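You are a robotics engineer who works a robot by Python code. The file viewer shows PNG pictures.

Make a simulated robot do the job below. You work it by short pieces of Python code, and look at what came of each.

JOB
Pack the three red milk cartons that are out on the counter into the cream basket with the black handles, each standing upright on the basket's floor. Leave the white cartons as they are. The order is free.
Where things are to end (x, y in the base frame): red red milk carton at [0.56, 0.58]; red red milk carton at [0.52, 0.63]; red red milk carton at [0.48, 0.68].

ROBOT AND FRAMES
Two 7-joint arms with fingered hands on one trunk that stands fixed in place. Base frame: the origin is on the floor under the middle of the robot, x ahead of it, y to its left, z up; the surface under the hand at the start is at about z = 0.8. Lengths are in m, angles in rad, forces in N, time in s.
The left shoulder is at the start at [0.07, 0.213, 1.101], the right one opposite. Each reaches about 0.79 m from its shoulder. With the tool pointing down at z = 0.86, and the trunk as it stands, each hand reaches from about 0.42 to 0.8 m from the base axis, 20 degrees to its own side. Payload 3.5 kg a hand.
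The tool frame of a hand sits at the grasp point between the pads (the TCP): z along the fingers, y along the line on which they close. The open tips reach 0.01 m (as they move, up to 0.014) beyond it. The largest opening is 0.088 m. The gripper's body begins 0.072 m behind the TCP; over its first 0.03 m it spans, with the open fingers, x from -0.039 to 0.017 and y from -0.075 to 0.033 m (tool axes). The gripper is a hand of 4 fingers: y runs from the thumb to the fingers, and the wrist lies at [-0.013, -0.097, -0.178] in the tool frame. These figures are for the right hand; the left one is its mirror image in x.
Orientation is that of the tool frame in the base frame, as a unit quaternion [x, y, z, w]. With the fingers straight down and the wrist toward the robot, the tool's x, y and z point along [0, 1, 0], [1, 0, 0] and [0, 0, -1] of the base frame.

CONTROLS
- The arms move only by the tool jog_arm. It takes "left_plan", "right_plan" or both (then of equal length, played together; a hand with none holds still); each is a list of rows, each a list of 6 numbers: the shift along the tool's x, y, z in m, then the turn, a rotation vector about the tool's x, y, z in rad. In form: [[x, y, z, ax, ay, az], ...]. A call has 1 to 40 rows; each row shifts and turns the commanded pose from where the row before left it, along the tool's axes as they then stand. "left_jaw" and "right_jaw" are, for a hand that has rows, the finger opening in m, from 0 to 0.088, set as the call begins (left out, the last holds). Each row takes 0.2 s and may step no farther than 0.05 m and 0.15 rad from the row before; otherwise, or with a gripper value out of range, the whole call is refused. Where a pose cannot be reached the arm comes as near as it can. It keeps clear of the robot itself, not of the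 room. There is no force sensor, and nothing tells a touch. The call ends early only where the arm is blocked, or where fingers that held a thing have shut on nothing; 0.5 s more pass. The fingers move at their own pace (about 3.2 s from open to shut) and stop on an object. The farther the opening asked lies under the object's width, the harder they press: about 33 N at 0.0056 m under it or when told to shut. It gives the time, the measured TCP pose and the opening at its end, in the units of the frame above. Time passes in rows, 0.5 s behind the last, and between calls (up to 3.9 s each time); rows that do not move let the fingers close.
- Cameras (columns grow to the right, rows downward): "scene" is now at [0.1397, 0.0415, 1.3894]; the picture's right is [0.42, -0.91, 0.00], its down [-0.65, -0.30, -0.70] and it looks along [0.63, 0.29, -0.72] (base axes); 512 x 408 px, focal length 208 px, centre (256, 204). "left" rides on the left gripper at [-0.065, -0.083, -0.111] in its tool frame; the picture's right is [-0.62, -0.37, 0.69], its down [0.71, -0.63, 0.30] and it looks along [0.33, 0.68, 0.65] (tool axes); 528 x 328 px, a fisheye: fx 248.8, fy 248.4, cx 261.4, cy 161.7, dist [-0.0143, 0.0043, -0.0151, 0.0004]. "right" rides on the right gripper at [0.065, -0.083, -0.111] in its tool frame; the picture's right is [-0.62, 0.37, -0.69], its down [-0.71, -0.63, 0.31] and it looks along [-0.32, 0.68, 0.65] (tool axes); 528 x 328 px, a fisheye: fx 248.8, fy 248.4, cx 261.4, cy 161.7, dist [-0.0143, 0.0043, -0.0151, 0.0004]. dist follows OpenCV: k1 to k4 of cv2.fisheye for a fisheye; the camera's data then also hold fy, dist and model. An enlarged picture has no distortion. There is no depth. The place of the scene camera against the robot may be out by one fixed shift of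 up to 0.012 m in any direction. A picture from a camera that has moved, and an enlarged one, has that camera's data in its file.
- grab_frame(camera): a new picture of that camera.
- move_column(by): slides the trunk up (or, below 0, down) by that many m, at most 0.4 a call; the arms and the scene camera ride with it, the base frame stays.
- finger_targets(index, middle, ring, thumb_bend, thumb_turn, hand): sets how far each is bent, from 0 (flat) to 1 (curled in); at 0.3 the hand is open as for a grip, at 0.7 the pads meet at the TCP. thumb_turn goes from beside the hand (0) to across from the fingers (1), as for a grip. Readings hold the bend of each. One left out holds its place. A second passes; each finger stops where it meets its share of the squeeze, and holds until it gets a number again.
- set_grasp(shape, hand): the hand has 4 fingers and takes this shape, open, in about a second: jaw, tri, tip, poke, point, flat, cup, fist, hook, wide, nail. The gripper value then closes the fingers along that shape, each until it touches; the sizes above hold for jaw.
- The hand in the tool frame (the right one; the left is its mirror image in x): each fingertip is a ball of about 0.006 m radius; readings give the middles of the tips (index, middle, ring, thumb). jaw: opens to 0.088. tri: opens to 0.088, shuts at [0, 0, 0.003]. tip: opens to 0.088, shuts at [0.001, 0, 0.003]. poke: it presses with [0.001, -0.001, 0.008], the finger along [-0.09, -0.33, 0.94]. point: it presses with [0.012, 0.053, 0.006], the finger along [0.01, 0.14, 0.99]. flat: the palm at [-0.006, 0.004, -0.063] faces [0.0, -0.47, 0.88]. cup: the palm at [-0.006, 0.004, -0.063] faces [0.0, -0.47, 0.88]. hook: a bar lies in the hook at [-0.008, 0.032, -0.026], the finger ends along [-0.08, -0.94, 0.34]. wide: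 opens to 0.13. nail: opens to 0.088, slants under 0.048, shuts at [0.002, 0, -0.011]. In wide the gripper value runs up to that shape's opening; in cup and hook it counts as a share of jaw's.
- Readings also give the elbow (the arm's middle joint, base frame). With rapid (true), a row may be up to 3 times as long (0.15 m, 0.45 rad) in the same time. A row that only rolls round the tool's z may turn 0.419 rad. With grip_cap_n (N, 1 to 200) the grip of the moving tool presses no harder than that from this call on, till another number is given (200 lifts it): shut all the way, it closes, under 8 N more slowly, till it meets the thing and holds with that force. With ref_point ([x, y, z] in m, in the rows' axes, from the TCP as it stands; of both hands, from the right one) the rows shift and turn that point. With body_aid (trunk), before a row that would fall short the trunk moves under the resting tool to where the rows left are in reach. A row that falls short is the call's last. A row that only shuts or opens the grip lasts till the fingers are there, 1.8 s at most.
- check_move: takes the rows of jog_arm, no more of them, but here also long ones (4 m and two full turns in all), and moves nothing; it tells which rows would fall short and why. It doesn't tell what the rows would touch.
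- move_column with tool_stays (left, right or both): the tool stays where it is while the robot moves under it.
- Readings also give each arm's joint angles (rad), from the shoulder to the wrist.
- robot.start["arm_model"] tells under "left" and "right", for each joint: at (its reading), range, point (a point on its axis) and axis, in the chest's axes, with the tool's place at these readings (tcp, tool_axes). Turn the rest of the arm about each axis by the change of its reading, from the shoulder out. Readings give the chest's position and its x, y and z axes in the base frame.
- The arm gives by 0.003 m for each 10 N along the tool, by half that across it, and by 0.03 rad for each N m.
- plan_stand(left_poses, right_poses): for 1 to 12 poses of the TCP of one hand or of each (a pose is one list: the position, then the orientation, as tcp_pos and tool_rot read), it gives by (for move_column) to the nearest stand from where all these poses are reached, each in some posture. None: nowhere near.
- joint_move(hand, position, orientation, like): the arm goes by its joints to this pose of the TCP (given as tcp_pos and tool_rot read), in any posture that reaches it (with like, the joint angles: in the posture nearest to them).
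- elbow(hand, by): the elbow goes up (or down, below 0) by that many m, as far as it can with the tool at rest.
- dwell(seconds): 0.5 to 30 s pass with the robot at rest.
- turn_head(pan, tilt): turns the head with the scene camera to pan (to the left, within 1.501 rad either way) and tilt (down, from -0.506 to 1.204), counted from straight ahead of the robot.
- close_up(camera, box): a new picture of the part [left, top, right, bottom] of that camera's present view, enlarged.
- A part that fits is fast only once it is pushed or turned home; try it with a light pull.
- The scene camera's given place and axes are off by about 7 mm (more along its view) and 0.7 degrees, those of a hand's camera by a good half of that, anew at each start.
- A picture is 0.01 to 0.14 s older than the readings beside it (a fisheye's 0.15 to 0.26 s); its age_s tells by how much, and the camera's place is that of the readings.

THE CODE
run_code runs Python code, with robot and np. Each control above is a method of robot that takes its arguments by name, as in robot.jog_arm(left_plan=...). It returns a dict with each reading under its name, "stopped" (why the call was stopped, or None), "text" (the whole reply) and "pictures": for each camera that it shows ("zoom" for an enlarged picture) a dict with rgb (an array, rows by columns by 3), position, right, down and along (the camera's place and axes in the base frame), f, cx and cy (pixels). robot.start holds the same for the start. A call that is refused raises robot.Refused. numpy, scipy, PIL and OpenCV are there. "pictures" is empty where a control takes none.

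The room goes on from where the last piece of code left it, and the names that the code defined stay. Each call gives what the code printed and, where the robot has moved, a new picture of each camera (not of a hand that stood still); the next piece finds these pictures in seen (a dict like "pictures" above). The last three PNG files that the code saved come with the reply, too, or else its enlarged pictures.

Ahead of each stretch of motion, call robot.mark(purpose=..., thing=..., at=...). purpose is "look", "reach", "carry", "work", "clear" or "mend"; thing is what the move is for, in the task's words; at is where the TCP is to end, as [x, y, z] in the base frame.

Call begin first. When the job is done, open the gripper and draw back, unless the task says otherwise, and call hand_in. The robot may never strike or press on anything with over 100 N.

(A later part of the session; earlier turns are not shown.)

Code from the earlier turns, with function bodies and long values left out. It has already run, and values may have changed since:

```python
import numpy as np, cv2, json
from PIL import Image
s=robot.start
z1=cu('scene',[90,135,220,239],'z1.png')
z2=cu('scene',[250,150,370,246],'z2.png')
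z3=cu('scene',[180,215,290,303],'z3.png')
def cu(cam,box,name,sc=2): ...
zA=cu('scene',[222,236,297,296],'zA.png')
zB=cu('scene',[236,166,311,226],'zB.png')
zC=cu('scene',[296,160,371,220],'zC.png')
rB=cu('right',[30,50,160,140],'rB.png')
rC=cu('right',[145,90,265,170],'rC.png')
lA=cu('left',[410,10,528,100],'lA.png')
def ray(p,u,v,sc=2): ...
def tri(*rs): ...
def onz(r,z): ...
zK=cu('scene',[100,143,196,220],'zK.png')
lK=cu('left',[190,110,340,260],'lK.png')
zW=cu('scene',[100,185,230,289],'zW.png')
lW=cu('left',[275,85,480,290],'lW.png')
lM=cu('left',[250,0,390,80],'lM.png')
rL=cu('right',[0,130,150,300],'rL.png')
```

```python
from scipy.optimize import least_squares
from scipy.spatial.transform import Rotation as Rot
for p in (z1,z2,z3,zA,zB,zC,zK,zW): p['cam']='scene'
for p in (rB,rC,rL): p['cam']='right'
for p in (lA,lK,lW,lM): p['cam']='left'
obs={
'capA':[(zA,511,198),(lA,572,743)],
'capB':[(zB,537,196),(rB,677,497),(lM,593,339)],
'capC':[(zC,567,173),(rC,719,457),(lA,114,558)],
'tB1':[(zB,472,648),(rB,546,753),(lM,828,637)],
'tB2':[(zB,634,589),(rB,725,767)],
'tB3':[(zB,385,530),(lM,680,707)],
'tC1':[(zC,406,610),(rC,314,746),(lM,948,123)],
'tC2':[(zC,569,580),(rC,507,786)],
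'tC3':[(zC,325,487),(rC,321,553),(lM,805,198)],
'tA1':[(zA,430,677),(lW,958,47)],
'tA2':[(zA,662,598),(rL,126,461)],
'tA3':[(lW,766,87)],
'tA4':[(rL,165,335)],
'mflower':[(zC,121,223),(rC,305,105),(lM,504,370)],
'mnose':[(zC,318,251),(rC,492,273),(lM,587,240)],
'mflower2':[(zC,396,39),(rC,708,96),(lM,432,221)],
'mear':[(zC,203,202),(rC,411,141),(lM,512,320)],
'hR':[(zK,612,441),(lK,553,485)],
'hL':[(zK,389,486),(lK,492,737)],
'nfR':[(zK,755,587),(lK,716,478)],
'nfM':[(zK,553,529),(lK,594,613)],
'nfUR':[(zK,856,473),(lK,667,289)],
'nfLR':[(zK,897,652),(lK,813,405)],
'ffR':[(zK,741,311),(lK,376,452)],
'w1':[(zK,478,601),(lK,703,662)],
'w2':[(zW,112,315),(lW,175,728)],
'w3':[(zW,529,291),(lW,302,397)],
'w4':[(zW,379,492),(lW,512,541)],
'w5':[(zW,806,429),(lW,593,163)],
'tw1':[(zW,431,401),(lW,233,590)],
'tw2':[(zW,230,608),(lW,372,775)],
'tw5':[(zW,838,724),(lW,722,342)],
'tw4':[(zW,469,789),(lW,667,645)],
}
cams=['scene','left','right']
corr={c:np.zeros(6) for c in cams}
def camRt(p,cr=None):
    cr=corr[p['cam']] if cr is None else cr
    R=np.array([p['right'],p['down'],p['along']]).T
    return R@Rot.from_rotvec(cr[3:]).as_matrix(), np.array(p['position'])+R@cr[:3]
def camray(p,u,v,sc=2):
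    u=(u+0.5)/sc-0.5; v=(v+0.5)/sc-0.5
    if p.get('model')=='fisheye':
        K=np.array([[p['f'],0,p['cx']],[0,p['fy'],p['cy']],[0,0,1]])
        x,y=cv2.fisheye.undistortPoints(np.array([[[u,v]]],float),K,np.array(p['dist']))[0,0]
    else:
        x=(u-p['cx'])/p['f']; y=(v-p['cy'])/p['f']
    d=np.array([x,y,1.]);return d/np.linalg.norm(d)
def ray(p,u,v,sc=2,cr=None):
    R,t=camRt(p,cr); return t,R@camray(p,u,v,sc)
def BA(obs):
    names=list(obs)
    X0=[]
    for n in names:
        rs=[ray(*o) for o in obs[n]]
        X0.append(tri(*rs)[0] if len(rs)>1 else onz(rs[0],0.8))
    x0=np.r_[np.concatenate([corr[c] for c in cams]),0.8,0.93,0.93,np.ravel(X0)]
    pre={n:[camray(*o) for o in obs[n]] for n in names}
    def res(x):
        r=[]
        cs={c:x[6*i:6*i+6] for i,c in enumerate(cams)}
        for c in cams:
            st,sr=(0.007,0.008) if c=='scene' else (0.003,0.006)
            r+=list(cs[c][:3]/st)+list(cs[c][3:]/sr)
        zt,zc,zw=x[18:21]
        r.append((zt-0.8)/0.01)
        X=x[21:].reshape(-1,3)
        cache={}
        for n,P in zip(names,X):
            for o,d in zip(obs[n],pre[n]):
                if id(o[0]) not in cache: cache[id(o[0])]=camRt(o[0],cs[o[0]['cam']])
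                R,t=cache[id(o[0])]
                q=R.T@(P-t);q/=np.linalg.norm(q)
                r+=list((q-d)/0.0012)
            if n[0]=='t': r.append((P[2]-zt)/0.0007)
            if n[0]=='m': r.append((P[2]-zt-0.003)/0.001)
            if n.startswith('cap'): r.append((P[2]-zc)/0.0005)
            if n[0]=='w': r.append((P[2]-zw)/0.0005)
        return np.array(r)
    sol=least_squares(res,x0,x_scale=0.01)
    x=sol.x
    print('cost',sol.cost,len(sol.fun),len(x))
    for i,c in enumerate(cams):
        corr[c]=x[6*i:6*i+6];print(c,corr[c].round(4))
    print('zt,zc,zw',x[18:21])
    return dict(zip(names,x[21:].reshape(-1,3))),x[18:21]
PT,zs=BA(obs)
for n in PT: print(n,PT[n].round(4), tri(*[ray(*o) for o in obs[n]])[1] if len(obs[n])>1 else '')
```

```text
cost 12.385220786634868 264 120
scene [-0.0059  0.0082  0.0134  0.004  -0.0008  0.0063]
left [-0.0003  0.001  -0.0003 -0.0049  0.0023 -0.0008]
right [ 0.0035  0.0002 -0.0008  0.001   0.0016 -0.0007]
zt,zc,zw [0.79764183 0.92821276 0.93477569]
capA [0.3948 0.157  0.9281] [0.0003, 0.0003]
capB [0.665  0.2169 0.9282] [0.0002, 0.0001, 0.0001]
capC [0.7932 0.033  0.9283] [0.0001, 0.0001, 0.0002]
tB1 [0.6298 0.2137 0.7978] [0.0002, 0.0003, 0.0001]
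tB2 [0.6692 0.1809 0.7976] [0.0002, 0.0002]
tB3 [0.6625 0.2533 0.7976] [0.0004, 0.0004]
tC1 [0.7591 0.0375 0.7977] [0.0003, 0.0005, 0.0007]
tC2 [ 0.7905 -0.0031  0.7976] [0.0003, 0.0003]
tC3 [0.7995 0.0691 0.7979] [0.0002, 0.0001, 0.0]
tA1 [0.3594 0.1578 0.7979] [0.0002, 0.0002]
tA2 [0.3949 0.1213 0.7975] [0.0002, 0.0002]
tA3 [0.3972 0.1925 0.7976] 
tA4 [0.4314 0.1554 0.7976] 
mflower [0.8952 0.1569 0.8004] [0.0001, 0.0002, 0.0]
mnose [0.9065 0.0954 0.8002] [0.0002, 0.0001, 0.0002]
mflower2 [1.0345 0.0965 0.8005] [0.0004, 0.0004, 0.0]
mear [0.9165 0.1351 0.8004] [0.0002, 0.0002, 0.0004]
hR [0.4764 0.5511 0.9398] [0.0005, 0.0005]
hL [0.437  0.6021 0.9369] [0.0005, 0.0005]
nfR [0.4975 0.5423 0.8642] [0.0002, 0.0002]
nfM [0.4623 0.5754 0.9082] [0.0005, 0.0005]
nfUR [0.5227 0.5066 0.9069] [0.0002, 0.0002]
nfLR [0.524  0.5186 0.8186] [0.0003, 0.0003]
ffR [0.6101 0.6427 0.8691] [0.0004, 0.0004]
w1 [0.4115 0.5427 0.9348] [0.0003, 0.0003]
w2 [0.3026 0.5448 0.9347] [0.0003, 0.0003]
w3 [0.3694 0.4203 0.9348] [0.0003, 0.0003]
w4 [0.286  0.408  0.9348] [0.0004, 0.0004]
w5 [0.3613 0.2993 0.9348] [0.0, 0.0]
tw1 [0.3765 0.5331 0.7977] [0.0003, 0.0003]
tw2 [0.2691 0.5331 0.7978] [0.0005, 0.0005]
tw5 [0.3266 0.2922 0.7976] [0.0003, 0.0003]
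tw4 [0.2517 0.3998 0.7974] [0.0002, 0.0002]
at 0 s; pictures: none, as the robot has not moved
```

```python
zt=zs[0]
def proj(p,P,sc=2):
    R,t=camRt(p);q=R.T@(np.array(P)-t)
    if p.get('model')=='fisheye':
        K=np.array([[p['f'],0,p['cx']],[0,p['fy'],p['cy']],[0,0,1]])
        u,v=cv2.fisheye.distortPoints(np.array([[q[:2]/q[2]]]),K,np.array(p['dist']))[0,0]
    else: u,v=p['cx']+p['f']*q[0]/q[2],p['cy']+p['f']*q[1]/q[2]
    return np.array([(u+.5)*sc-.5,(v+.5)*sc-.5])
print('B top',tri(ray(zB,492,358),ray(rB,553,597),ray(lM,708,412)),tri(ray(zB,668,263),ray(rB,783,609),ray(lM,690,266)),tri(ray(zB,402,243),ray(rB,555,452),ray(lM,550,490)))
print('C top',tri(ray(zC,505,318),ray(rC,545,580)),tri(ray(zC,688,256),ray(rC,782,608)))
print('cap dia',np.linalg.norm(onz(ray(zA,425,198),0.928)-onz(ray(zA,597,198),0.928)))
for a,b in (('tB1','tB3'),('tB2','tB1'),('tC1','tC3'),('tC2','tC1'),('tA1','tA3'),('tA2','tA1'),('tA2','tA4')):
    d=PT[b]-PT[a];print(a,b,np.linalg.norm(d),np.degrees(np.arctan2(d[1],d[0])))
d=PT['hL']-PT['hR'];print(np.degrees(np.arctan2(d[1],d[0])))
# rim
for n,uv in dict(nearL=(400,492),nearR=(600,458),farL=(450,186),farR=(620,160),innerFR=(888,128),innerNR=(915,365),innerNL=(82,515),innerFL=(163,240)).items():
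    print(n,onz(ray(zK,*uv),0.931))
for n,uv in dict(holeFL=(420,183),holeFR=(645,148),hFR=(895,108),hNR=(922,385),hNL=(52,530),hLmid=(95,365),hRmid=(915,235)).items():
    print(n,onz(ray(zK,*uv),0.938))
for n,uv in dict(bNL=(335,797),bNR=(965,668),b1=(420,787),b2=(900,692)).items():
    print(n,onz(ray(zK,*uv),zt))
print('backsplash',onz(ray(zK,990,330),zt),onz(ray(zK,20,552),zt),onz(ray(rB,440,3),zt),onz(ray(rB,970,285),zt))
print('edge',onz(ray(zA,300,800),zt),onz(ray(zA,1000,540),zt))
```

```text
B top (array([0.6295, 0.2143, 0.9037]), [0.0011, 0.001, 0.0006]) (array([0.6698, 0.1827, 0.9145]), [0.0005, 0.0009, 0.0013]) (array([0.6612, 0.2502, 0.9062]), [0.0011, 0.0008, 0.0017])
C top (array([0.7523, 0.0379, 0.9096]), [0.0009, 0.0009]) (array([ 0.7952, -0.0017,  0.9111]), [0.0001, 0.0001])
cap dia 0.031060103026229677
tB1 tB3 0.05135420997044311 50.364959543610645
tB2 tB1 0.05133336346144512 140.19909767415936
tC1 tC3 0.051310154030208194 38.012607921050325
tC2 tC1 0.05131369990499068 127.73249011136122
tA1 tA3 0.051354293997041306 42.54290899343706
tA2 tA1 0.050931654810569285 134.21767007765544
tA2 tA4 0.049964987239185514 43.06954392840109
127.63062932071034
nearL [0.4394 0.6037 0.931 ]
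nearR [0.4764 0.5595 0.931 ]
farL [0.5687 0.7142 0.931 ]
farR [0.606  0.6707 0.931 ]
innerFR [0.6622 0.5956 0.931 ]
innerNR [0.5532 0.4995 0.931 ]
innerNL [0.3927 0.683  0.931 ]
innerFL [0.5036 0.78   0.931 ]
holeFL [0.559  0.7147 0.938 ]
holeFR [0.6082 0.6581 0.938 ]
hFR [0.6657 0.5931 0.938 ]
hNR [0.5394 0.4841 0.938 ]
hNL [0.3805 0.6754 0.938 ]
hLmid [0.4404 0.7309 0.938 ]
hRmid [0.6041 0.5366 0.938 ]
bNL [0.4024 0.6688 0.7976]
bNR [0.5415 0.5084 0.7976]
b1 [0.4178 0.6456 0.7976]
b2 [0.5222 0.5224 0.7976]
backsplash [0.7099 0.6211 0.7976] [0.444  0.8776 0.7976] [0.8343 0.4907 0.7976] [0.9819 0.3436 0.7976]
edge [0.3261 0.1715 0.7976] [0.4358 0.0601 0.7976]
at 0 s; pictures: none, as the robot has not moved
```

```python
AM=s['arm_model']
def fk(hand,q,chest=np.array([0.0028,0.001,1.1004])):
    m=AM[hand];R=np.eye(3);t=np.zeros(3);pts=[]
    for i in range(7):
        a=np.array(m['axis'][i]);a=a/np.linalg.norm(a);p=np.array(m['point'][i])
        pts.append(R@p+t+chest)
        Ri=Rot.from_rotvec(a*(q[i]-m['at'][i])).as_matrix()
        t=t+R@(p-Ri@p);R=R@Ri
    return R@np.array(m['tcp'])+t+chest, R@np.array(m['tool_axes']).T, np.array(pts)
R0=np.array([[0,1,0],[1,0,0],[0,0,-1.]]).T
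def ori(yaw,lean=0,tilt=0):
    # yaw: direction of tool y; lean>0: wrist toward tool +x ; tilt>0: fingers forward
    return Rot.from_euler('z',yaw,degrees=True)*Rot.from_matrix(R0)*Rot.from_euler('x',-tilt,degrees=True)*Rot.from_euler('y',-lean,degrees=True)
print(ori(0,45).as_matrix().round(2),ori(0,0,20).as_matrix().round(2))
def pose(p,R): return [float(x) for x in p]+[float(x) for x in R.as_quat()]
cA=(PT['tA1']+PT['tA2']+PT['tA3']+PT['tA4'])/4; cB=(PT['tB2']+PT['tB3'])/2; cC=(PT['tC2']+PT['tC3'])/2
print(cA,cB,cC)
for lean,tilt in ((0,0),(25,10),(35,10),(40,5),(45,0),(45,5),(50,0),(55,0),(60,0),(70,0)):
    R=ori(38,lean,tilt);p=np.r_[cC[:2],0.885]
    w=p+R.apply([0.013,-0.097,-0.178])
    r=robot.plan_stand(left_poses=[pose(p,R)])
    print(lean,tilt,w.round(3),np.linalg.norm(w-[0.07,0.213,1.101]).round(3),r['text'][:200])
for n,p,R in (('A43',[*cA[:2],0.885],ori(43)),('A-47',[*cA[:2],0.885],ori(-47)),('B',[*cB[:2],0.885],ori(50)),('S3',[0.48,0.68,1.06],ori(40)),('S1',[0.56,0.58,0.888],ori(40))):
    print(n,robot.plan_stand(left_poses=[pose(p,R)])['text'][:200])
```

```text
[[ 0.    1.    0.  ]
 [ 0.71  0.   -0.71]
 [-0.71  0.   -0.71]] [[ 0.    0.94  0.34]
 [ 1.    0.    0.  ]
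 [ 0.    0.34 -0.94]]
[0.39569762 0.15671675 0.7976732 ] [0.66586156 0.21707584 0.79761828] [0.79500607 0.03298478 0.79775644]
0 0 [ 0.711 -0.016  1.063] 0.681 by: None
25 10 [0.645 0.026 1.022] 0.61 by: None
35 10 [0.631 0.048 1.004] 0.593 by: None
40 5 [0.633 0.065 1.004] 0.591 by: None
45 0 [0.635 0.08  1.002] 0.589 by: None
45 5 [0.628 0.074 0.993] 0.585 by: None
50 0 [0.629 0.087 0.989] 0.584 by: None
55 0 [0.624 0.094 0.976] 0.58 by: None
60 0 [0.62  0.1   0.963] 0.578 by: None
70 0 [0.613 0.109 0.934] 0.578 by: -0.1
A43 by: 0.0
A-47 by: 0.0
B by: 0.0
S3 by: 0.1
S1 by: 0.0
at 0 s; pictures: scene
```

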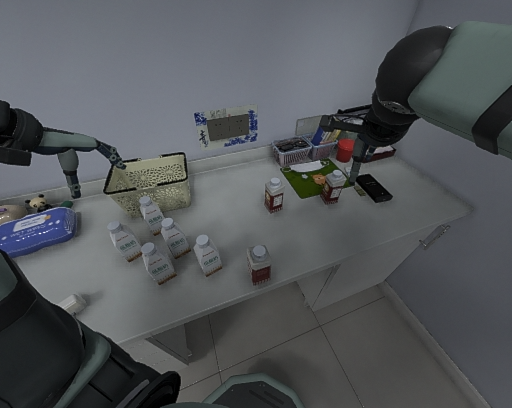

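```python
def ik(hand,p,R,q0=None,dz=0,n=12,seed=0,w0=0.0):
    m=AM[hand];lo,hi=np.array(m['range']).T
    rng=np.random.default_rng(seed);out=[]
    ch=np.array([0.0028,0.001,1.1004+dz]);Rm=R.as_matrix()
    for k in range(n):
        qi=np.clip(q0,lo+1e-3,hi-1e-3) if (k==0 and q0 is not None) else rng.uniform(lo,hi)
        def f(q):
            t,Rr,_=fk(hand,q,ch);return np.r_[t-p,0.2*Rot.from_matrix(Rr@Rm.T).as_rotvec(),w0*(q-qi)]
        so=least_squares(f,qi,bounds=(lo,hi),max_nfev=60)
        out.append((np.linalg.norm(so.fun[:6]),so.x))
    out.sort(key=lambda a:a[0]);return out
for lean,tilt in ((45,5),(55,0),(65,0),(55,10),(70,0)):
  for dz in (0,-0.1):
    o=ik('left',np.r_[cC[:2],0.885],ori(38,lean,tilt),dz=dz,n=8)
    print('L',lean,tilt,dz,[(round(e,4),q.round(2).tolist()) for e,q in o[:2]])
for nm,R in (('side70',ori(-52,-70)),('side80',ori(-52,-80)),('side90',ori(-52,-90)),('side60',ori(-52,-60)),('tilt45',ori(38,0,45))):
    p=np.r_[cC[:2],0.875]
    print(nm,(p+R.apply([-0.013,-0.097,-0.178])).round(3),robot.plan_stand(right_poses=[pose(p,R)])['text'][:30])
for yaw,lean,tilt in ((38,65,0),(38,60,5),(38,55,10),(38,50,10),(38,60,10),(38,50,15),(38,80,0),(38,90,0),(43,60,0),(43,60,5)):
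    R=ori(yaw,lean,tilt);p=np.r_[cC[:2],0.885]
    w=p+R.apply([0.013,-0.097,-0.178])
    print(yaw,lean,tilt,w.round(3),np.linalg.norm((w-[0.07,0.213,1.101])[:2]).round(3),robot.plan_stand(left_poses=[pose(p,R)])['text'][:30])
```

```text
L 45 5 0 [(np.float64(0.0), [1.44, -0.09, 1.48, 0.31, 0.43, 0.28, -0.39]), (np.float64(0.0), [1.41, -0.06, 1.69, 0.35, 0.4, 0.38, -0.59])]
L 45 5 -0.1 [(np.float64(0.0), [1.34, -0.02, 2.44, 0.63, 0.32, 0.82, -1.28]), (np.float64(0.0), [1.36, -0.01, 2.39, 0.61, 0.36, 0.79, -1.21])]
L 55 0 0 [(np.float64(0.0), [1.28, 0.06, 1.93, 0.54, 0.28, 0.4, -0.7]), (np.float64(0.0), [1.27, 0.06, 1.97, 0.55, 0.27, 0.41, -0.73])]
L 55 0 -0.1 [(np.float64(0.0), [1.29, 0.06, 2.42, 0.72, 0.38, 0.7, -1.06]), (np.float64(0.0), [1.79, 0.03, 0.87, 0.71, 0.4, 0.08, 0.43])]
L 65 0 0 [(np.float64(0.0), [1.2, 0.12, 1.92, 0.64, 0.1, 0.33, -0.65]), (np.float64(0.0), [1.14, 0.09, 2.13, 0.64, 0.09, 0.35, -0.86])]
L 65 0 -0.1 [(np.float64(0.0), [1.82, 0.06, 0.68, 0.86, 0.16, 0.22, 0.68]), (np.float64(0.0), [1.26, 0.16, 2.21, 0.84, 0.29, 0.54, -0.8])]
L 55 10 0 [(np.float64(0.0), [1.43, 0.08, 1.27, 0.65, 0.17, 0.41, -0.18]), (np.float64(0.0), [1.14, 0.06, 2.11, 0.66, 0.03, 0.49, -1.1])]
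L 55 10 -0.1 [(np.float64(0.0), [1.67, 0.14, 1.25, 0.82, 0.38, 0.41, -0.03]), (np.float64(0.0), [1.28, 0.14, 2.16, 0.84, 0.25, 0.67, -0.99])]
L 70 0 0 [(np.float64(0.0), [1.19, 0.13, 1.81, 0.64, -0.0, 0.27, -0.53]), (np.float64(0.0), [1.35, 0.13, 1.3, 0.63, -0.03, 0.28, -0.02])]
L 70 0 -0.1 [(np.float64(0.0), [1.86, -0.02, 0.41, 0.89, 0.03, 0.28, 0.97]), (np.float64(0.0), [1.62, 0.21, 1.2, 0.88, 0.16, 0.34, 0.19])]
side70 [0.6   0.004 0.924] by: None
side80 [0.595 0.    0.893] by: None
side90 [ 0.595 -0.     0.862] by: None
side60 [0.609 0.011 0.953] by: None
tilt45 [ 0.65  -0.097  0.932] by: None
38 65 0 [0.616 0.105 0.948] 0.557 by: -0.1
38 60 5 [0.615 0.096 0.954] 0.557 by: -0.1
38 55 10 [0.613 0.085 0.958] 0.558 by: -0.1
38 50 10 [0.616 0.077 0.971] 0.563 by: None
38 60 10 [0.61  0.092 0.945] 0.553 by: -0.1
38 50 15 [0.611 0.073 0.961] 0.559 by: -0.1
38 80 0 [0.609 0.113 0.903] 0.548 by: -0.2
38 90 0 [0.609 0.114 0.872] 0.548 by: -0.2
43 60 0 [0.614 0.084 0.963] 0.559 by: -0.1
43 60 5 [0.61  0.08  0.954] 0.556 by: -0.1
at 0 s; pictures: scene
```

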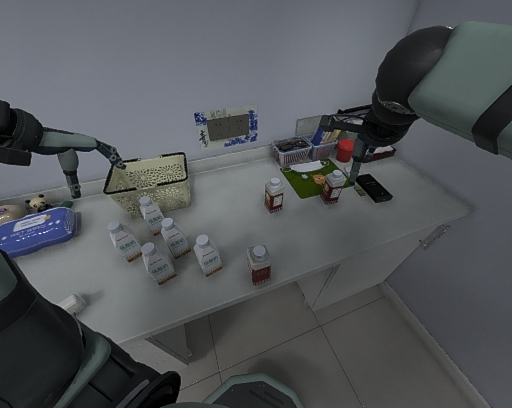

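```python
from scipy.spatial.transform import Slerp
from scipy.ndimage import gaussian_filter1d
cmd={h:(np.array(s[h+'_tcp_pos']),Rot.from_quat(s[h+'_tool_rot'])) for h in ('left','right')}
def path(start,wps,vmax=0.04,wmax=0.12,blend=0.02,n=None,ease=(0.5,0.4)):
    P=[np.array(start[0],float)]+[np.array(w[0],float) for w in wps];Rs=[start[1]]+[w[1] for w in wps]
    L=[0]
    for i in range(len(P)-1):
        L.append(L[-1]+max(np.linalg.norm(P[i+1]-P[i])/vmax,(Rs[i].inv()*Rs[i+1]).magnitude()/wmax,1e-3))
    L=np.array(L);M=400;ss=np.linspace(0,L[-1],M)
    X=np.array([np.interp(ss,L,np.array(P)[:,k]) for k in range(3)]).T
    V=(Rs[0].inv()*Slerp(L,Rot.concatenate(Rs))(np.clip(ss,0,L[-1]))).as_rotvec()
    Y=np.c_[X,V]
    if len(wps)>1 and blend>0:
        sig=blend/vmax/L[-1]*M
        Z=np.r_[2*Y[0]-Y[:0:-1],Y,2*Y[-1]-Y[-2::-1]]
        Y=gaussian_filter1d(Z,sig,axis=0)[M-1:2*M-1]
    def wts(n):
        w=np.ones(n)
        if n>1: w[0]=ease[0];w[-1]=ease[1]
        if n>3: w[-2]=(1+ease[1])/2+0.05 if ease[1]<1 else 1
        return w
    if n is None:
        n=1
        while wts(n).sum()<L[-1]: n+=1
    w=wts(n);tt=np.cumsum(w)/w.sum()*L[-1]
    Q=np.array([np.interp(tt,ss,Y[:,k]) for k in range(6)]).T
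    return [(q[:3],Rs[0]*Rot.from_rotvec(q[3:])) for q in Q]
def rows(start,poses):
    p,R=start;out=[]
    for q,S in poses:
        out.append([float(x) for x in np.r_[R.inv().apply(np.array(q)-p),(R.inv()*S).as_rotvec()]]);p,R=np.array(q),S
    return out
def chk(wps,hand='left'):
    print(robot.check_move(**{hand+'_plan':rows(cmd[hand],wps)})['text'][:900])
def dirv(a): return np.array([np.cos(np.radians(a)),np.sin(np.radians(a)),0])
def at(c,z): return np.array([c[0],c[1],z])
S1,S2,S3=np.array([0.56,0.58]),np.array([0.52,0.63]),np.array([0.48,0.68])
for yaw in (43,-47):
    print('yaw',yaw)
    chk([(at(cA,1.0),ori(yaw)),(at(cA,0.885),ori(yaw)),(at(cA,0.95),ori(yaw)),([0.48,0.35,1.055],ori((yaw+40)/2)),(at(S3,1.055),ori(40)),(at(S3,0.889),ori(40)),(at(S3,0.99),ori(40)),(at(cB,0.99),ori(50)),(at(cB,0.885),ori(50)),(at(cB,0.97),ori(50)),(at(S2,1.055),ori(40)),(at(S2,0.889),ori(40)),(at(S2,0.99),ori(40)),(at(cC,0.93)+0.07*dirv(128),ori(38,55,5)),(at(cC,0.885),ori(38,55,5))])
    for z in (0.885,1.0):
        o=ik('left',at(cA,z),ori(yaw),q0=s['left_joint angles'],n=8)
        for e,q in o[:4]: print(z,round(e,4),q.round(2),fk('left',q)[2][3].round(2))
```

```text
yaw 43
left hand would fall short: row 1, 2, 3, 4, 5 (row 1: the arm would meet the robot's body; short by 0.251 m and 0.559 rad; another posture of the arm reaches the last pose; with body_aid the robot looks for a place from which the rows are in reach)
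left fingertips at the last pose, as now bent (base frame): [[0.835, 0.059, 0.893], [0.832, 0.066, 0.881], [0.826, 0.075, 0.871], [0.755, 0.001, 0.881]]
0.885 0.0 [ 2.69 -0.4   0.44  2.37  0.49 -0.02  1.28] [0.21 0.09 1.33]
0.885 0.0579 [ 0.27  0.55  2.57  2.49 -0.02  2.01 -1.83] [0.16 0.35 0.86]
0.885 0.0579 [ 0.27  0.55  2.57  2.49 -0.02  2.01 -1.83] [0.16 0.35 0.86]
0.885 0.058 [ 1.68  0.65  0.69  2.51 -1.47  2.01 -1.82] [0.32 0.38 1.11]
1.0 0.0 [ 2.93 -0.02  0.67  2.33  0.81 -0.36  1.  ] [0.15 0.19 1.38]
1.0 0.1143 [ 1.75  0.79  0.94  2.51 -1.47  2.01 -2.09] [0.29 0.41 1.12]
1.0 0.1143 [ 1.75  0.79  0.94  2.51 -1.47  2.01 -2.09] [0.29 0.41 1.12]
1.0 0.1143 [ 1.75  0.79  0.94  2.51 -1.47  2.01 -2.09] [0.29 0.41 1.12]
yaw -47
every row is in reach
left fingertips at the last pose, as now bent (base frame): [[0.835, 0.059, 0.893], [0.832, 0.066, 0.881], [0.826, 0.074, 0.871], [0.755, 0.001, 0.881]]
0.885 0.0 [ 1.53  1.15  1.72  2.36  1.06  0.17 -1.21] [0.22 0.47 1.1 ]
0.885 0.0 [ 2.45 -0.24 -0.5   2.37 -1.04  0.17 -0.98] [0.27 0.15 1.31]
0.885 0.0 [ 2.46 -0.24 -0.5   2.37 -1.03  0.17 -0.98] [0.27 0.16 1.31]
0.885 0.0 [ 2.5  -0.16 -0.42  2.37 -0.92  0.16 -0.99] [0.27 0.18 1.32]
1.0 0.0 [ 1.62  1.03  2.16  2.31  1.45 -0.14 -1.03] [0.24 0.45 1.13]
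1.0 0.0 [ 2.86 -0.28 -0.52  2.33 -1.01 -0.2  -0.75] [0.17 0.14 1.37]
1.0 0.0 [ 2.85 -0.29 -0.52  2.33 -1.02 -0.2  -0.75] [0.18 0.14 1.37]
1.0 0.0 [ 2.83 -0.32 -0.57  2.33 -1.08 -0.19 -0.75] [0.18 0.13 1.36]
at 0 s; pictures: scene
```

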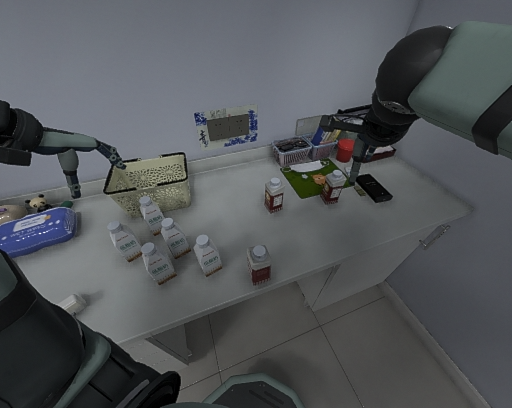

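```python
def show(r):
    for k in ('stopped','clock','left_tcp_pos','left_tool_rot','left_grip_width','left_bend','left_fingertips','left_joint angles','left_elbow','right_tcp_pos','chest position'): print(k,r.get(k))
    print('err',(np.array(r['left_tcp_pos'])-cmd['left'][0]).round(4),np.degrees((Rot.from_quat(r['left_tool_rot'])*cmd['left'][1].inv()).as_rotvec()).round(2))
def go(L=None,Rr=None,**kw):
    a={}
    if L: a['left_plan']=rows(cmd['left'],L)
    if Rr: a['right_plan']=rows(cmd['right'],Rr)
    c=robot.check_move(**a)['text']
    if 'fall short' in c: print(c); raise RuntimeError('short')
    r=robot.jog_arm(**a,**kw)
    if L: cmd['left']=L[-1]
    if Rr: cmd['right']=Rr[-1]
    show(r)
    if r['stopped']: print(r['text']); raise RuntimeError('stopped')
    return r
OFF=0.005
gA=at(cA,0.885)-OFF*dirv(43);RA=ori(-47)
L=path(cmd['left'],[([0.388,0.18,1.02],RA),(at(gA,0.955),RA)])
Rr=path(cmd['right'],[([0.50,-0.24,1.104],cmd['right'][1])],n=len(L))
print(len(L))
robot.mark(purpose='reach',thing='nearest red milk carton',at=gA.tolist())
r=go(L,Rr)
```

```text
11
stopped None
clock 3.4
left_tcp_pos [0.3896, 0.1519, 0.9548]
left_tool_rot [0.929, 0.369, 0.0, 0.001]
left_grip_width 0.0875
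left_bend [0.3, 0.3, 0.3, 0.3, 0.97]
left_fingertips [[-0.0043, 0.0493, 0.0021], [0.0091, 0.0504, 0.0032], [0.0231, 0.0499, -0.0002], [0.0001, -0.0499, 0.0007]]
left_joint angles [2.763, -0.229, -0.454, 2.409, -0.935, -0.045, -0.864]
left_elbow [0.1991, 0.1576, 1.3621]
right_tcp_pos [0.501, -0.2443, 1.1049]
chest position [0.0016, -0.0005, 1.1006]
err [-0.0024 -0.0014 -0.0002] [-0.11 -0.04  0.33]
at 3 s; pictures: scene, right, left
```

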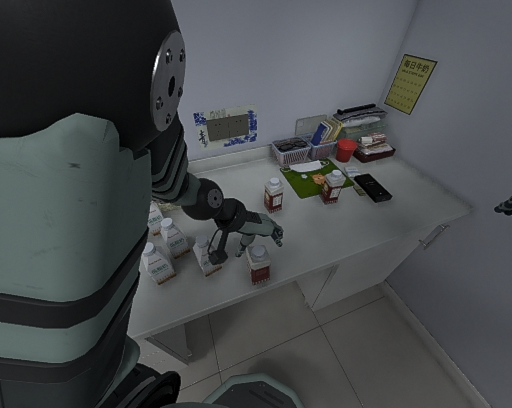

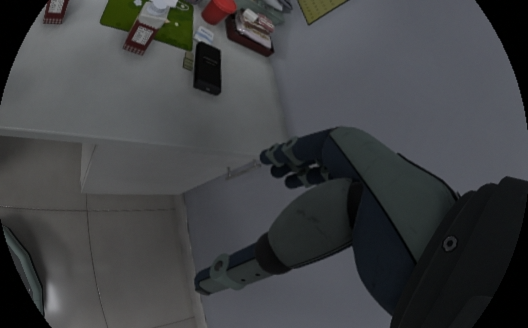

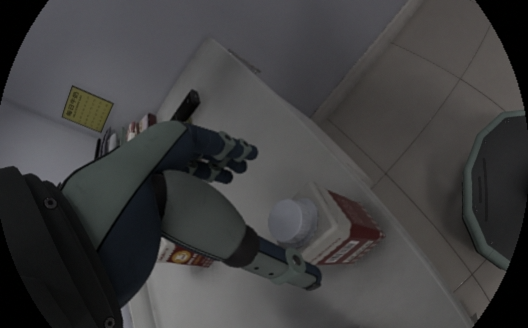

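```python
def box_edges(c,yaw,z0,w=0.0513,h=0.11):
    a,b=dirv(yaw)*w/2,dirv(yaw+90)*w/2
    B=[at(c,z0)+i*a+j*b for i,j in ((1,1),(1,-1),(-1,-1),(-1,1))];T=[p+[0,0,h] for p in B]
    E=[(B[i],B[i-1]) for i in range(4)]+[(T[i],T[i-1]) for i in range(4)]+list(zip(B,T))
    C=[at(c,z0+0.1306)+0.0155*dirv(t) for t in range(0,360,20)]
    return E+[(C[i],C[i-1]) for i in range(len(C))]
def view(cam,box,name,edges=(),pts=(),sc=2):
    if box is None: p=robot.grab_frame(camera=cam)['pictures'][cam]
    else: p=robot.close_up(camera=cam,box=box)['pictures']['zoom']
    p['cam']=cam
    im=np.clip((p['rgb']/255.)**0.75*255*1.1,0,255).astype(np.uint8)
    im=cv2.resize(im,None,fx=sc,fy=sc,interpolation=cv2.INTER_CUBIC)
    for a,b in edges:
        cv2.line(im,tuple(int(round(x)) for x in proj(p,a,sc)),tuple(int(round(x)) for x in proj(p,b,sc)),(0,255,0),1,cv2.LINE_AA)
    for a in pts: cv2.circle(im,tuple(int(round(x)) for x in proj(p,a,sc)),4,(255,0,0),-1)
    Image.fromarray(im).save(name);return p
def tips(r): return np.array(r['left_tcp_pos'])+Rot.from_quat(r['left_tool_rot']).apply(r['left_fingertips'])
v1=view('left',[220,120,400,300],'v1.png',box_edges(cA,43,zt),tips(r))
v2=view('scene',[170,175,320,295],'v2.png',box_edges(cA,43,zt),tips(r))
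print(onz(ray(v1,*proj(v1,PT['capA'])),0.928))
```

```text
[0.3949 0.157  0.928 ]
at 3 s; pictures: v1.png, v2.png
```

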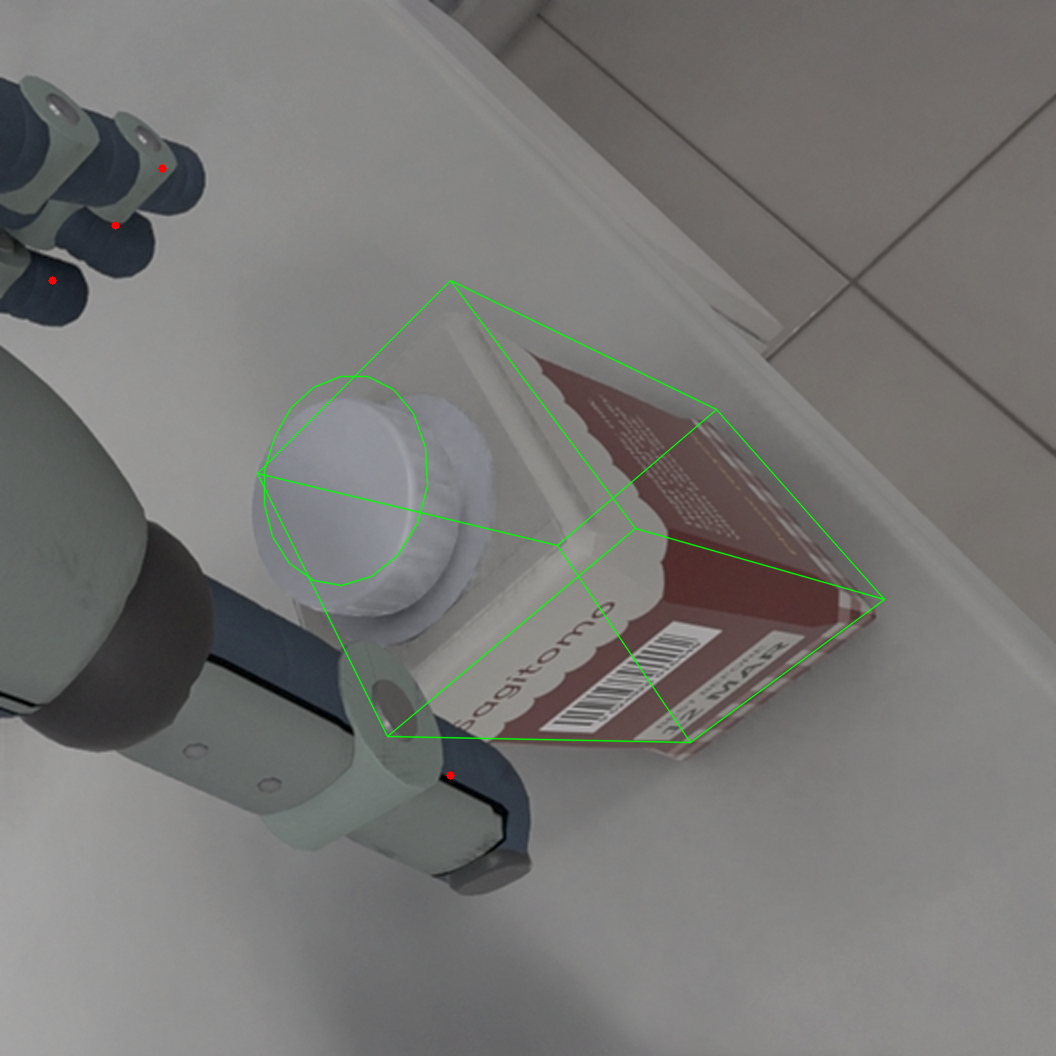

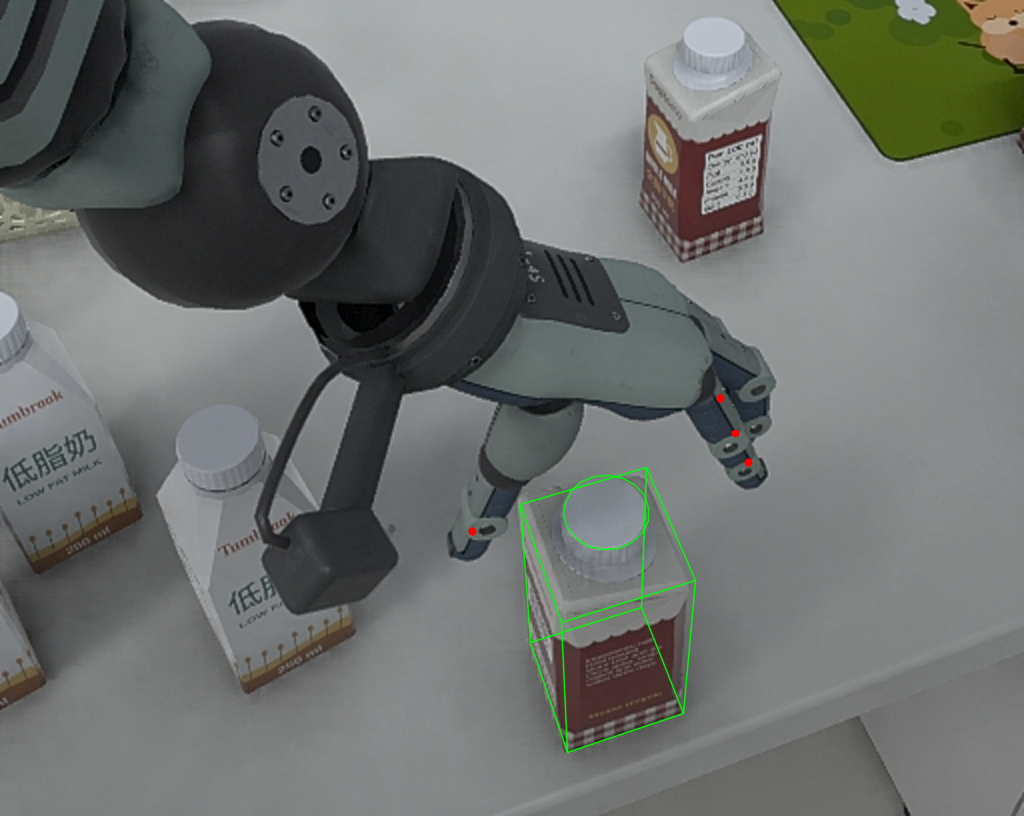

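```python
obs['capA'].append((v1,333,507));obs['tA1'].append((v1,876,617));obs['tA3'].append((v1,679,762));obs['tA2'].append((v1,700,421))
PT,zs=BA(obs);zt=zs[0]
cA=(PT['tA1']+PT['tA2']+PT['tA3']+PT['tA4'])/4; cB=(PT['tB2']+PT['tB3'])/2; cC=(PT['tC2']+PT['tC3'])/2
print(cA,cB,cC,PT['hL'],PT['hR'])
for t in tips(r): print(proj(v1,t).round(),proj(v2,t).round())
```

```text
cost 18.14217028727992 276 120
scene [-0.0067  0.0064  0.0169  0.0047 -0.0002  0.0064]
left [-0.0006 -0.0014  0.0012 -0.0041  0.0015 -0.0005]
right [ 0.0031 -0.0007 -0.0006  0.0027  0.0011 -0.0003]
zt,zc,zw [0.80190925 0.93077748 0.93747894]
[0.39728551 0.15767815 0.80209613] [0.66489436 0.21745964 0.80185281] [0.79296341 0.03502772 0.80199505] [0.43810894 0.59924363 0.93966704] [0.47708854 0.54866459 0.94257183]
[164. 183.] [750. 470.]
[117. 240.] [738. 441.]
[ 53. 296.] [722. 405.]
[456. 806.] [473. 540.]
at 3 s; pictures: none, as the robot has not moved
```

```python
gA=at(cA+[0.001,0.0005,0],0.886)-OFF*dirv(43)
robot.mark(purpose='reach',thing='nearest red milk carton',at=gA.tolist())
r=go(path(cmd['left'],[(gA,RA)],vmax=0.03),left_jaw=0.074)
r=go([cmd['left']],left_jaw=0.0,grip_cap_n=16)
v1=view('left',[170,60,430,320],'v1.png',box_edges(cA,43,zt),tips(r))
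v2=view('scene',[195,200,305,288],'v2.png',box_edges(cA,43,zt),tips(r))
```

```text
stopped None
clock 4.5
left_tcp_pos [0.395, 0.1537, 0.887]
left_tool_rot [0.929, 0.369, -0.001, 0.001]
left_grip_width 0.0731
left_bend [0.37, 0.37, 0.36, 0.37, 0.98]
left_fingertips [[-0.0045, 0.0424, 0.0025], [0.0091, 0.0429, 0.0034], [0.0225, 0.0442, -0.0007], [0.0001, -0.0433, 0.0033]]
left_joint angles [2.52, -0.155, -0.41, 2.391, -0.908, 0.166, -0.995]
left_elbow [0.2601, 0.1785, 1.3242]
right_tcp_pos [0.5008, -0.2443, 1.1051]
chest position [0.002, -0.0004, 1.1006]
err [ 0.0004 -0.0011  0.001 ] [-0.15  0.06  0.33]
stopped None
clock 6.4
left_tcp_pos [0.3946, 0.1538, 0.887]
left_tool_rot [0.93, 0.368, 0.0, 0.001]
left_grip_width 0.044
left_bend [0.49, 0.49, 0.49, 0.53, 1.0]
left_fingertips [[-0.0053, 0.0292, 0.0027], [0.009, 0.0284, 0.0026], [0.0232, 0.0294, -0.0004], [-0.0006, -0.03, 0.002]]
left_joint angles [2.52, -0.155, -0.41, 2.393, -0.908, 0.166, -0.995]
left_elbow [0.2614, 0.1777, 1.3222]
right_tcp_pos [0.5007, -0.2444, 1.1054]
chest position [0.0019, -0.0004, 1.1006]
err [-0.    -0.001  0.001] [-0.11 -0.04  0.18]
at 6 s; pictures: scene, left, v1.png, v2.png
```

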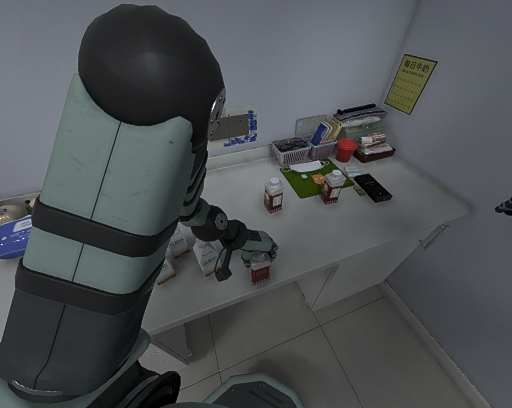

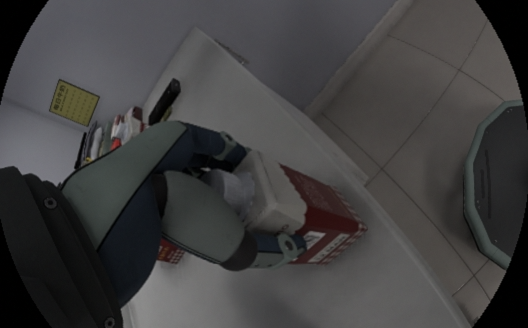

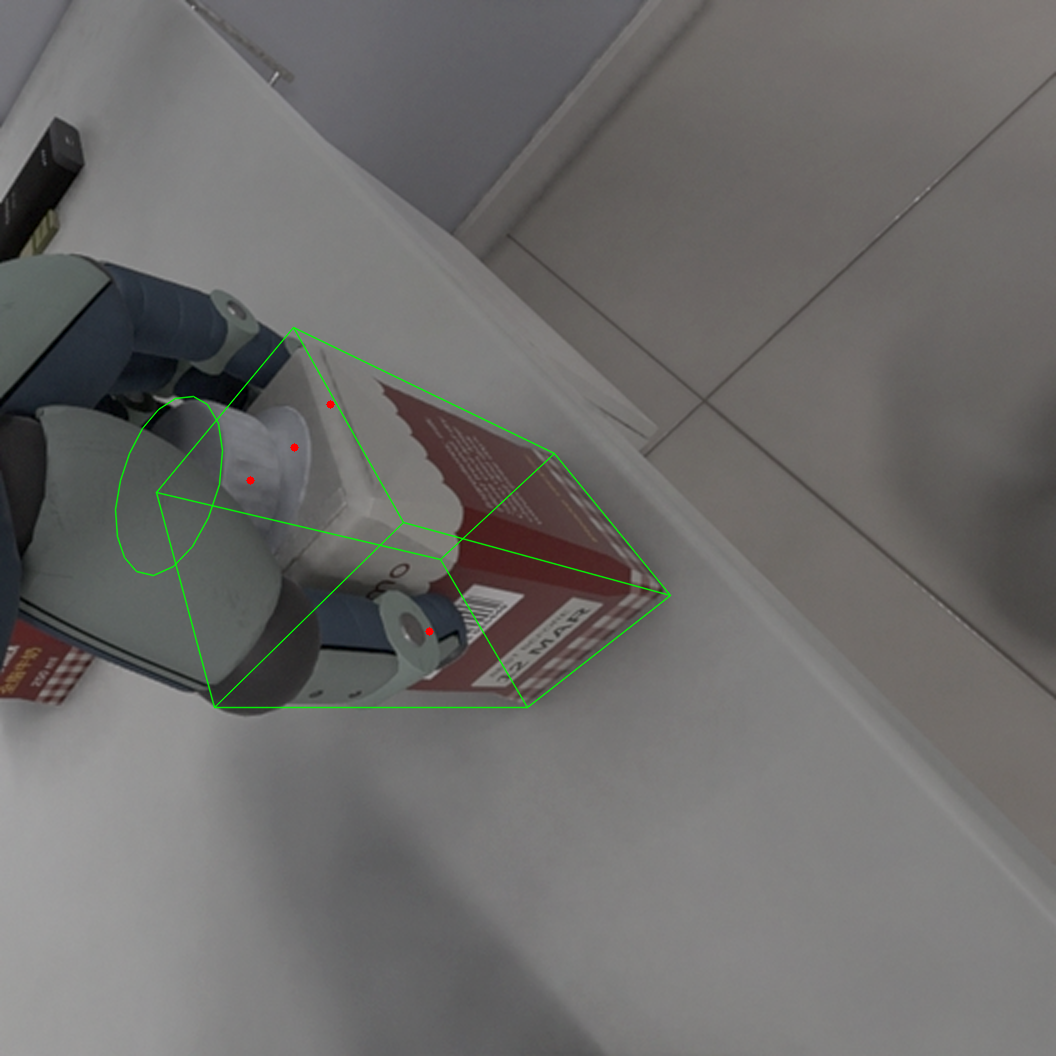

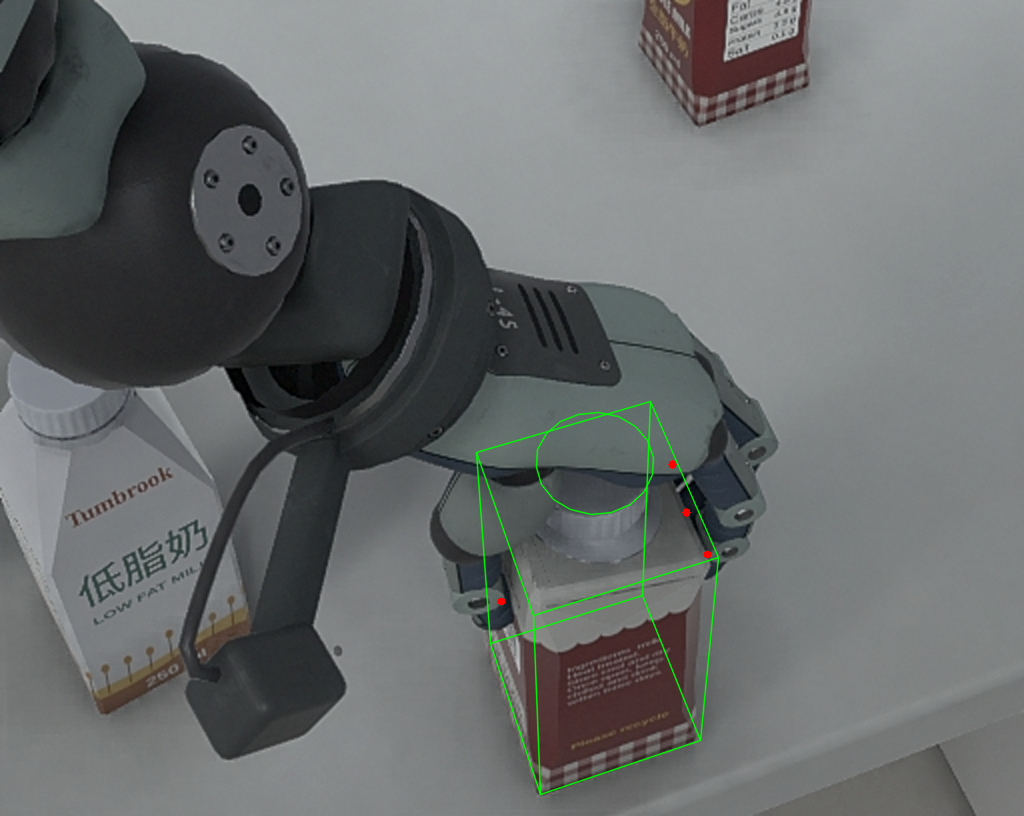

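```python
RB=ori(40)
p3=at(S3,0.89)-OFF*dirv(130)
robot.mark(purpose='carry',thing='nearest red milk carton',at=p3.tolist())
L=path(cmd['left'],[(at(gA,0.95),RA),([0.48,0.26,1.045],ori(-25)),([0.51,0.48,1.06],ori(15)),(at(p3,1.058),RB)],blend=0.025)
print(len(L))
r=go(L)
def basket_edges(c,yaw,l=0.25,w=0.155,z=0.934,lb=0.212,wb=0.125):
    E=[]
    for ll,ww,zz in ((l,w,z),(lb,wb,zt+0.003)):
        B=[at(c,zz)+i*dirv(yaw)*ll/2+j*dirv(yaw-90)*ww/2 for i,j in ((1,1),(1,-1),(-1,-1),(-1,1))]
        E+=[(B[i],B[i-1]) for i in range(4)]
    return E
def held(r,h=0.085,yaw=40):
    p=np.array(r['left_tcp_pos']);return box_edges(p+OFF*dirv(yaw+90),yaw,p[2]-h)
v1=view('left',[170,60,430,320],'v1.png',held(r)+basket_edges([0.522,0.632],130),[at(S,zt) for S in (S1,S2,S3)])
v2=view('scene',[60,90,220,218],'v2.png',held(r)+basket_edges([0.522,0.632],130))
```

```text
18
stopped None
clock 11.2
left_tcp_pos [0.4809, 0.6754, 1.0606]
left_tool_rot [0.422, 0.907, 0.002, 0.0]
left_grip_width 0.0435
left_bend [0.49, 0.49, 0.5, 0.51, 1.0]
left_fingertips [[-0.0053, 0.0292, 0.0027], [0.0095, 0.0284, 0.0029], [0.0226, 0.0283, -0.0007], [0.0, -0.0302, 0.0026]]
left_joint angles [2.527, 0.571, -0.878, 1.009, -0.386, -0.641, 0.103]
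left_elbow [0.22, 0.3926, 1.285]
right_tcp_pos [0.4998, -0.2419, 1.1056]
chest position [0.0032, 0.0012, 1.1001]
err [-0.0023 -0.0008  0.0026] [ 0.21 -0.1   0.1 ]
at 11 s; pictures: scene, left, v1.png, v2.png
```

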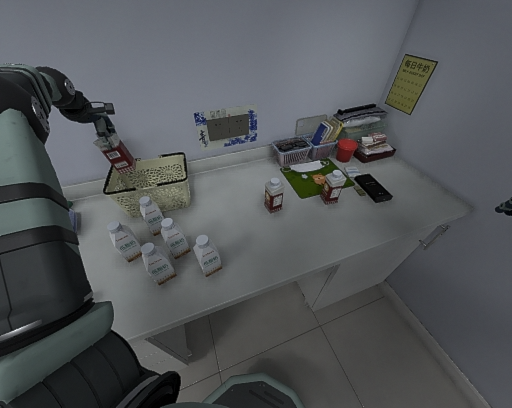

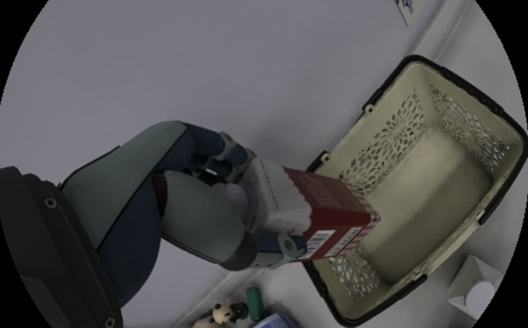

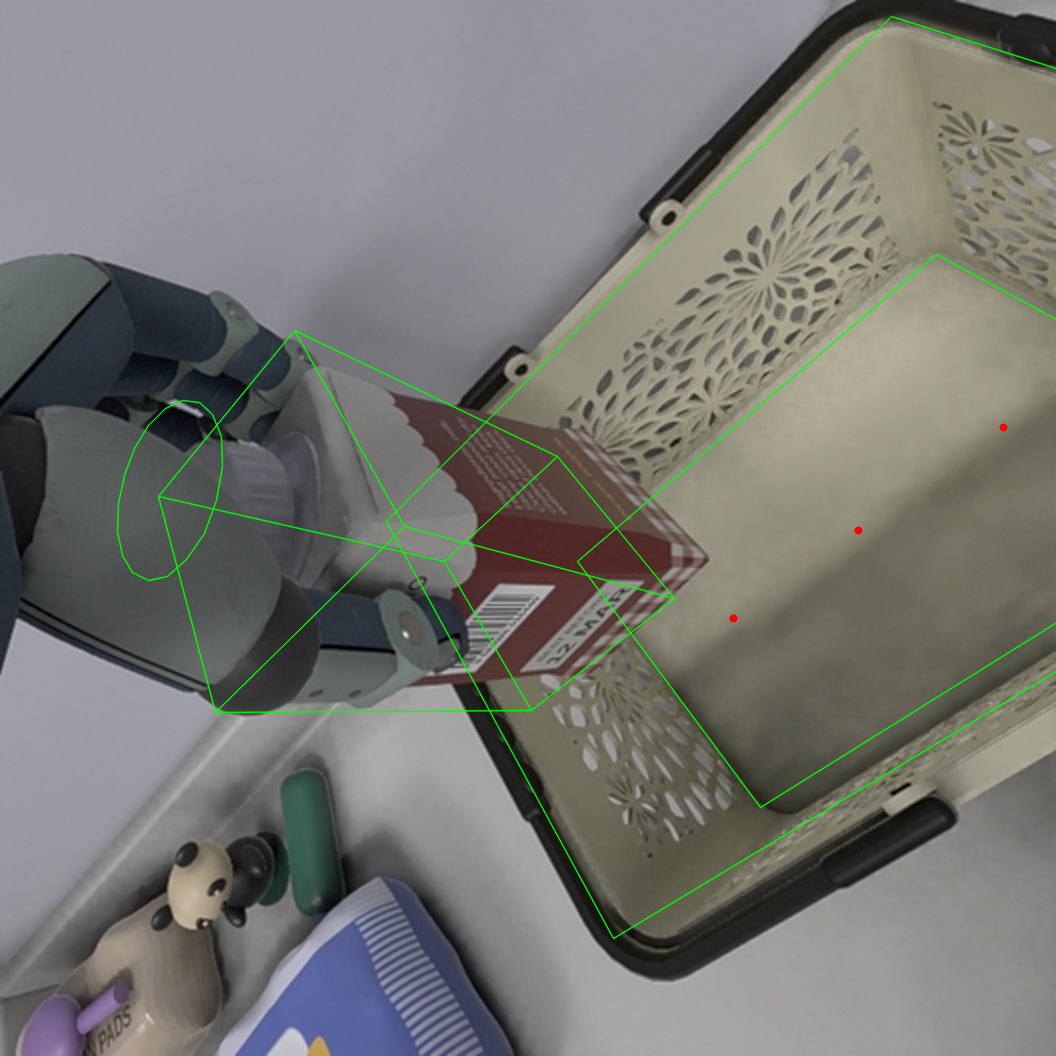

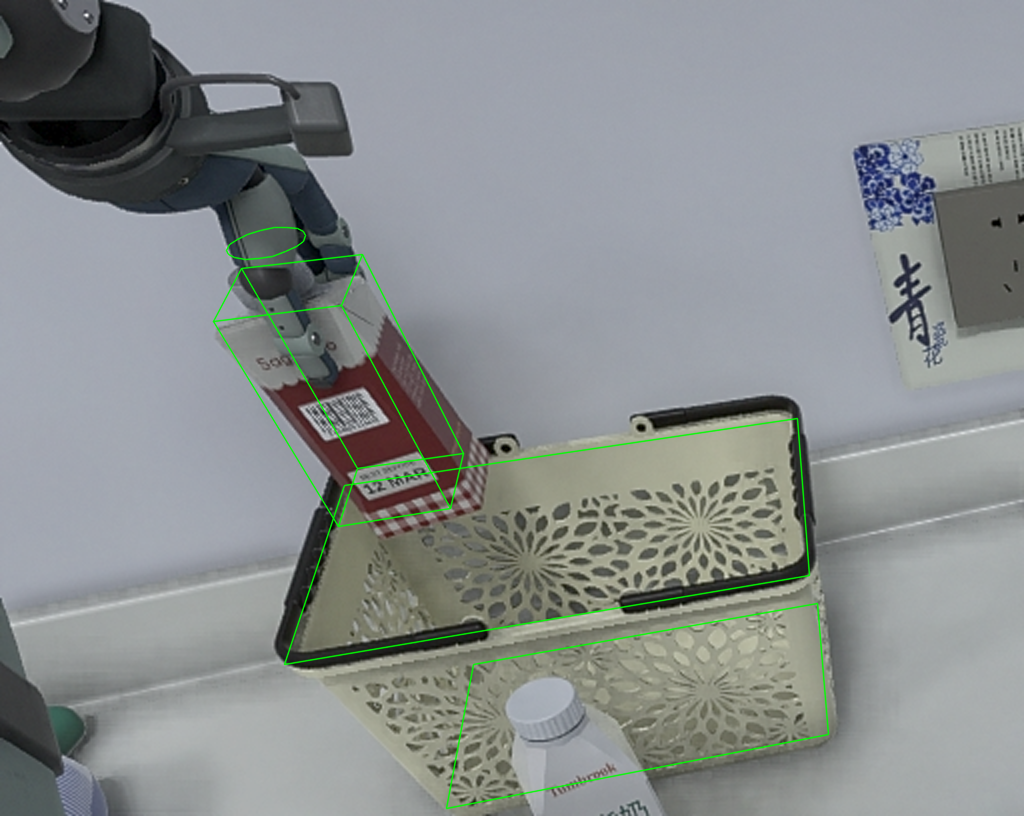

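```python
W=0.0513/2
def fit_carton(ob,p0,R0_):
    # carton frame: origin bottom centre, x along closing axis (thumb->fingers), y = tool x, z up
    def f(x):
        R=Rot.from_rotvec(x[3:])*R0_;o=[]
        for p,uv,X in ob:
            t,d=ray(p,*uv);o+=list(np.cross(x[:3]+R.apply(X)-t,d))
        return np.array(o)
    so=least_squares(f,np.r_[p0,0,0,0]);print('rms',np.sqrt(np.mean(so.fun**2)).round(5))
    return so.x[:3],Rot.from_rotvec(so.x[3:])*R0_
def report(pc,Rc,r):
    p=np.array(r['left_tcp_pos']);R=Rot.from_quat(r['left_tool_rot'])
    print('bottom',pc.round(4),'in tool',R.inv().apply(pc-p).round(4),'euler ZYX',Rc.as_euler('ZYX',degrees=True).round(1),'up in tool',R.inv().apply(Rc.apply([0,0,1])).round(3))
ob=[(v1,(708,559),(-W,-W,0)),(v1,(584,428),(W,-W,0)),(v1,(563,678),(-W,W,0)),(v2,(381,537),(-W,W,0)),(v2,(481,511),(-W,-W,0)),(v2,(490,461),(W,-W,0)),(v2,(217,337),(-W,W,0.114)),(v1,(365,525),(-W,-W,0.116)),(v1,(312,368),(W,-W,0.107))]
pc,Rc=fit_carton(ob,at(S3,0.97),Rot.from_euler('z',40,degrees=True));report(pc,Rc,r)
v1=view('left',[215,120,395,300],'v1.png')
v2=view('scene',[80,115,165,183],'v2.png')
```

```text
rms 0.00127
bottom [0.4878 0.6742 0.9644] in tool [-0.0055  0.0041  0.0962] euler ZYX [40.   1.  -8.5] up in tool [ 0.149  0.02  -0.989]
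at 11 s; pictures: v1.png, v2.png
```

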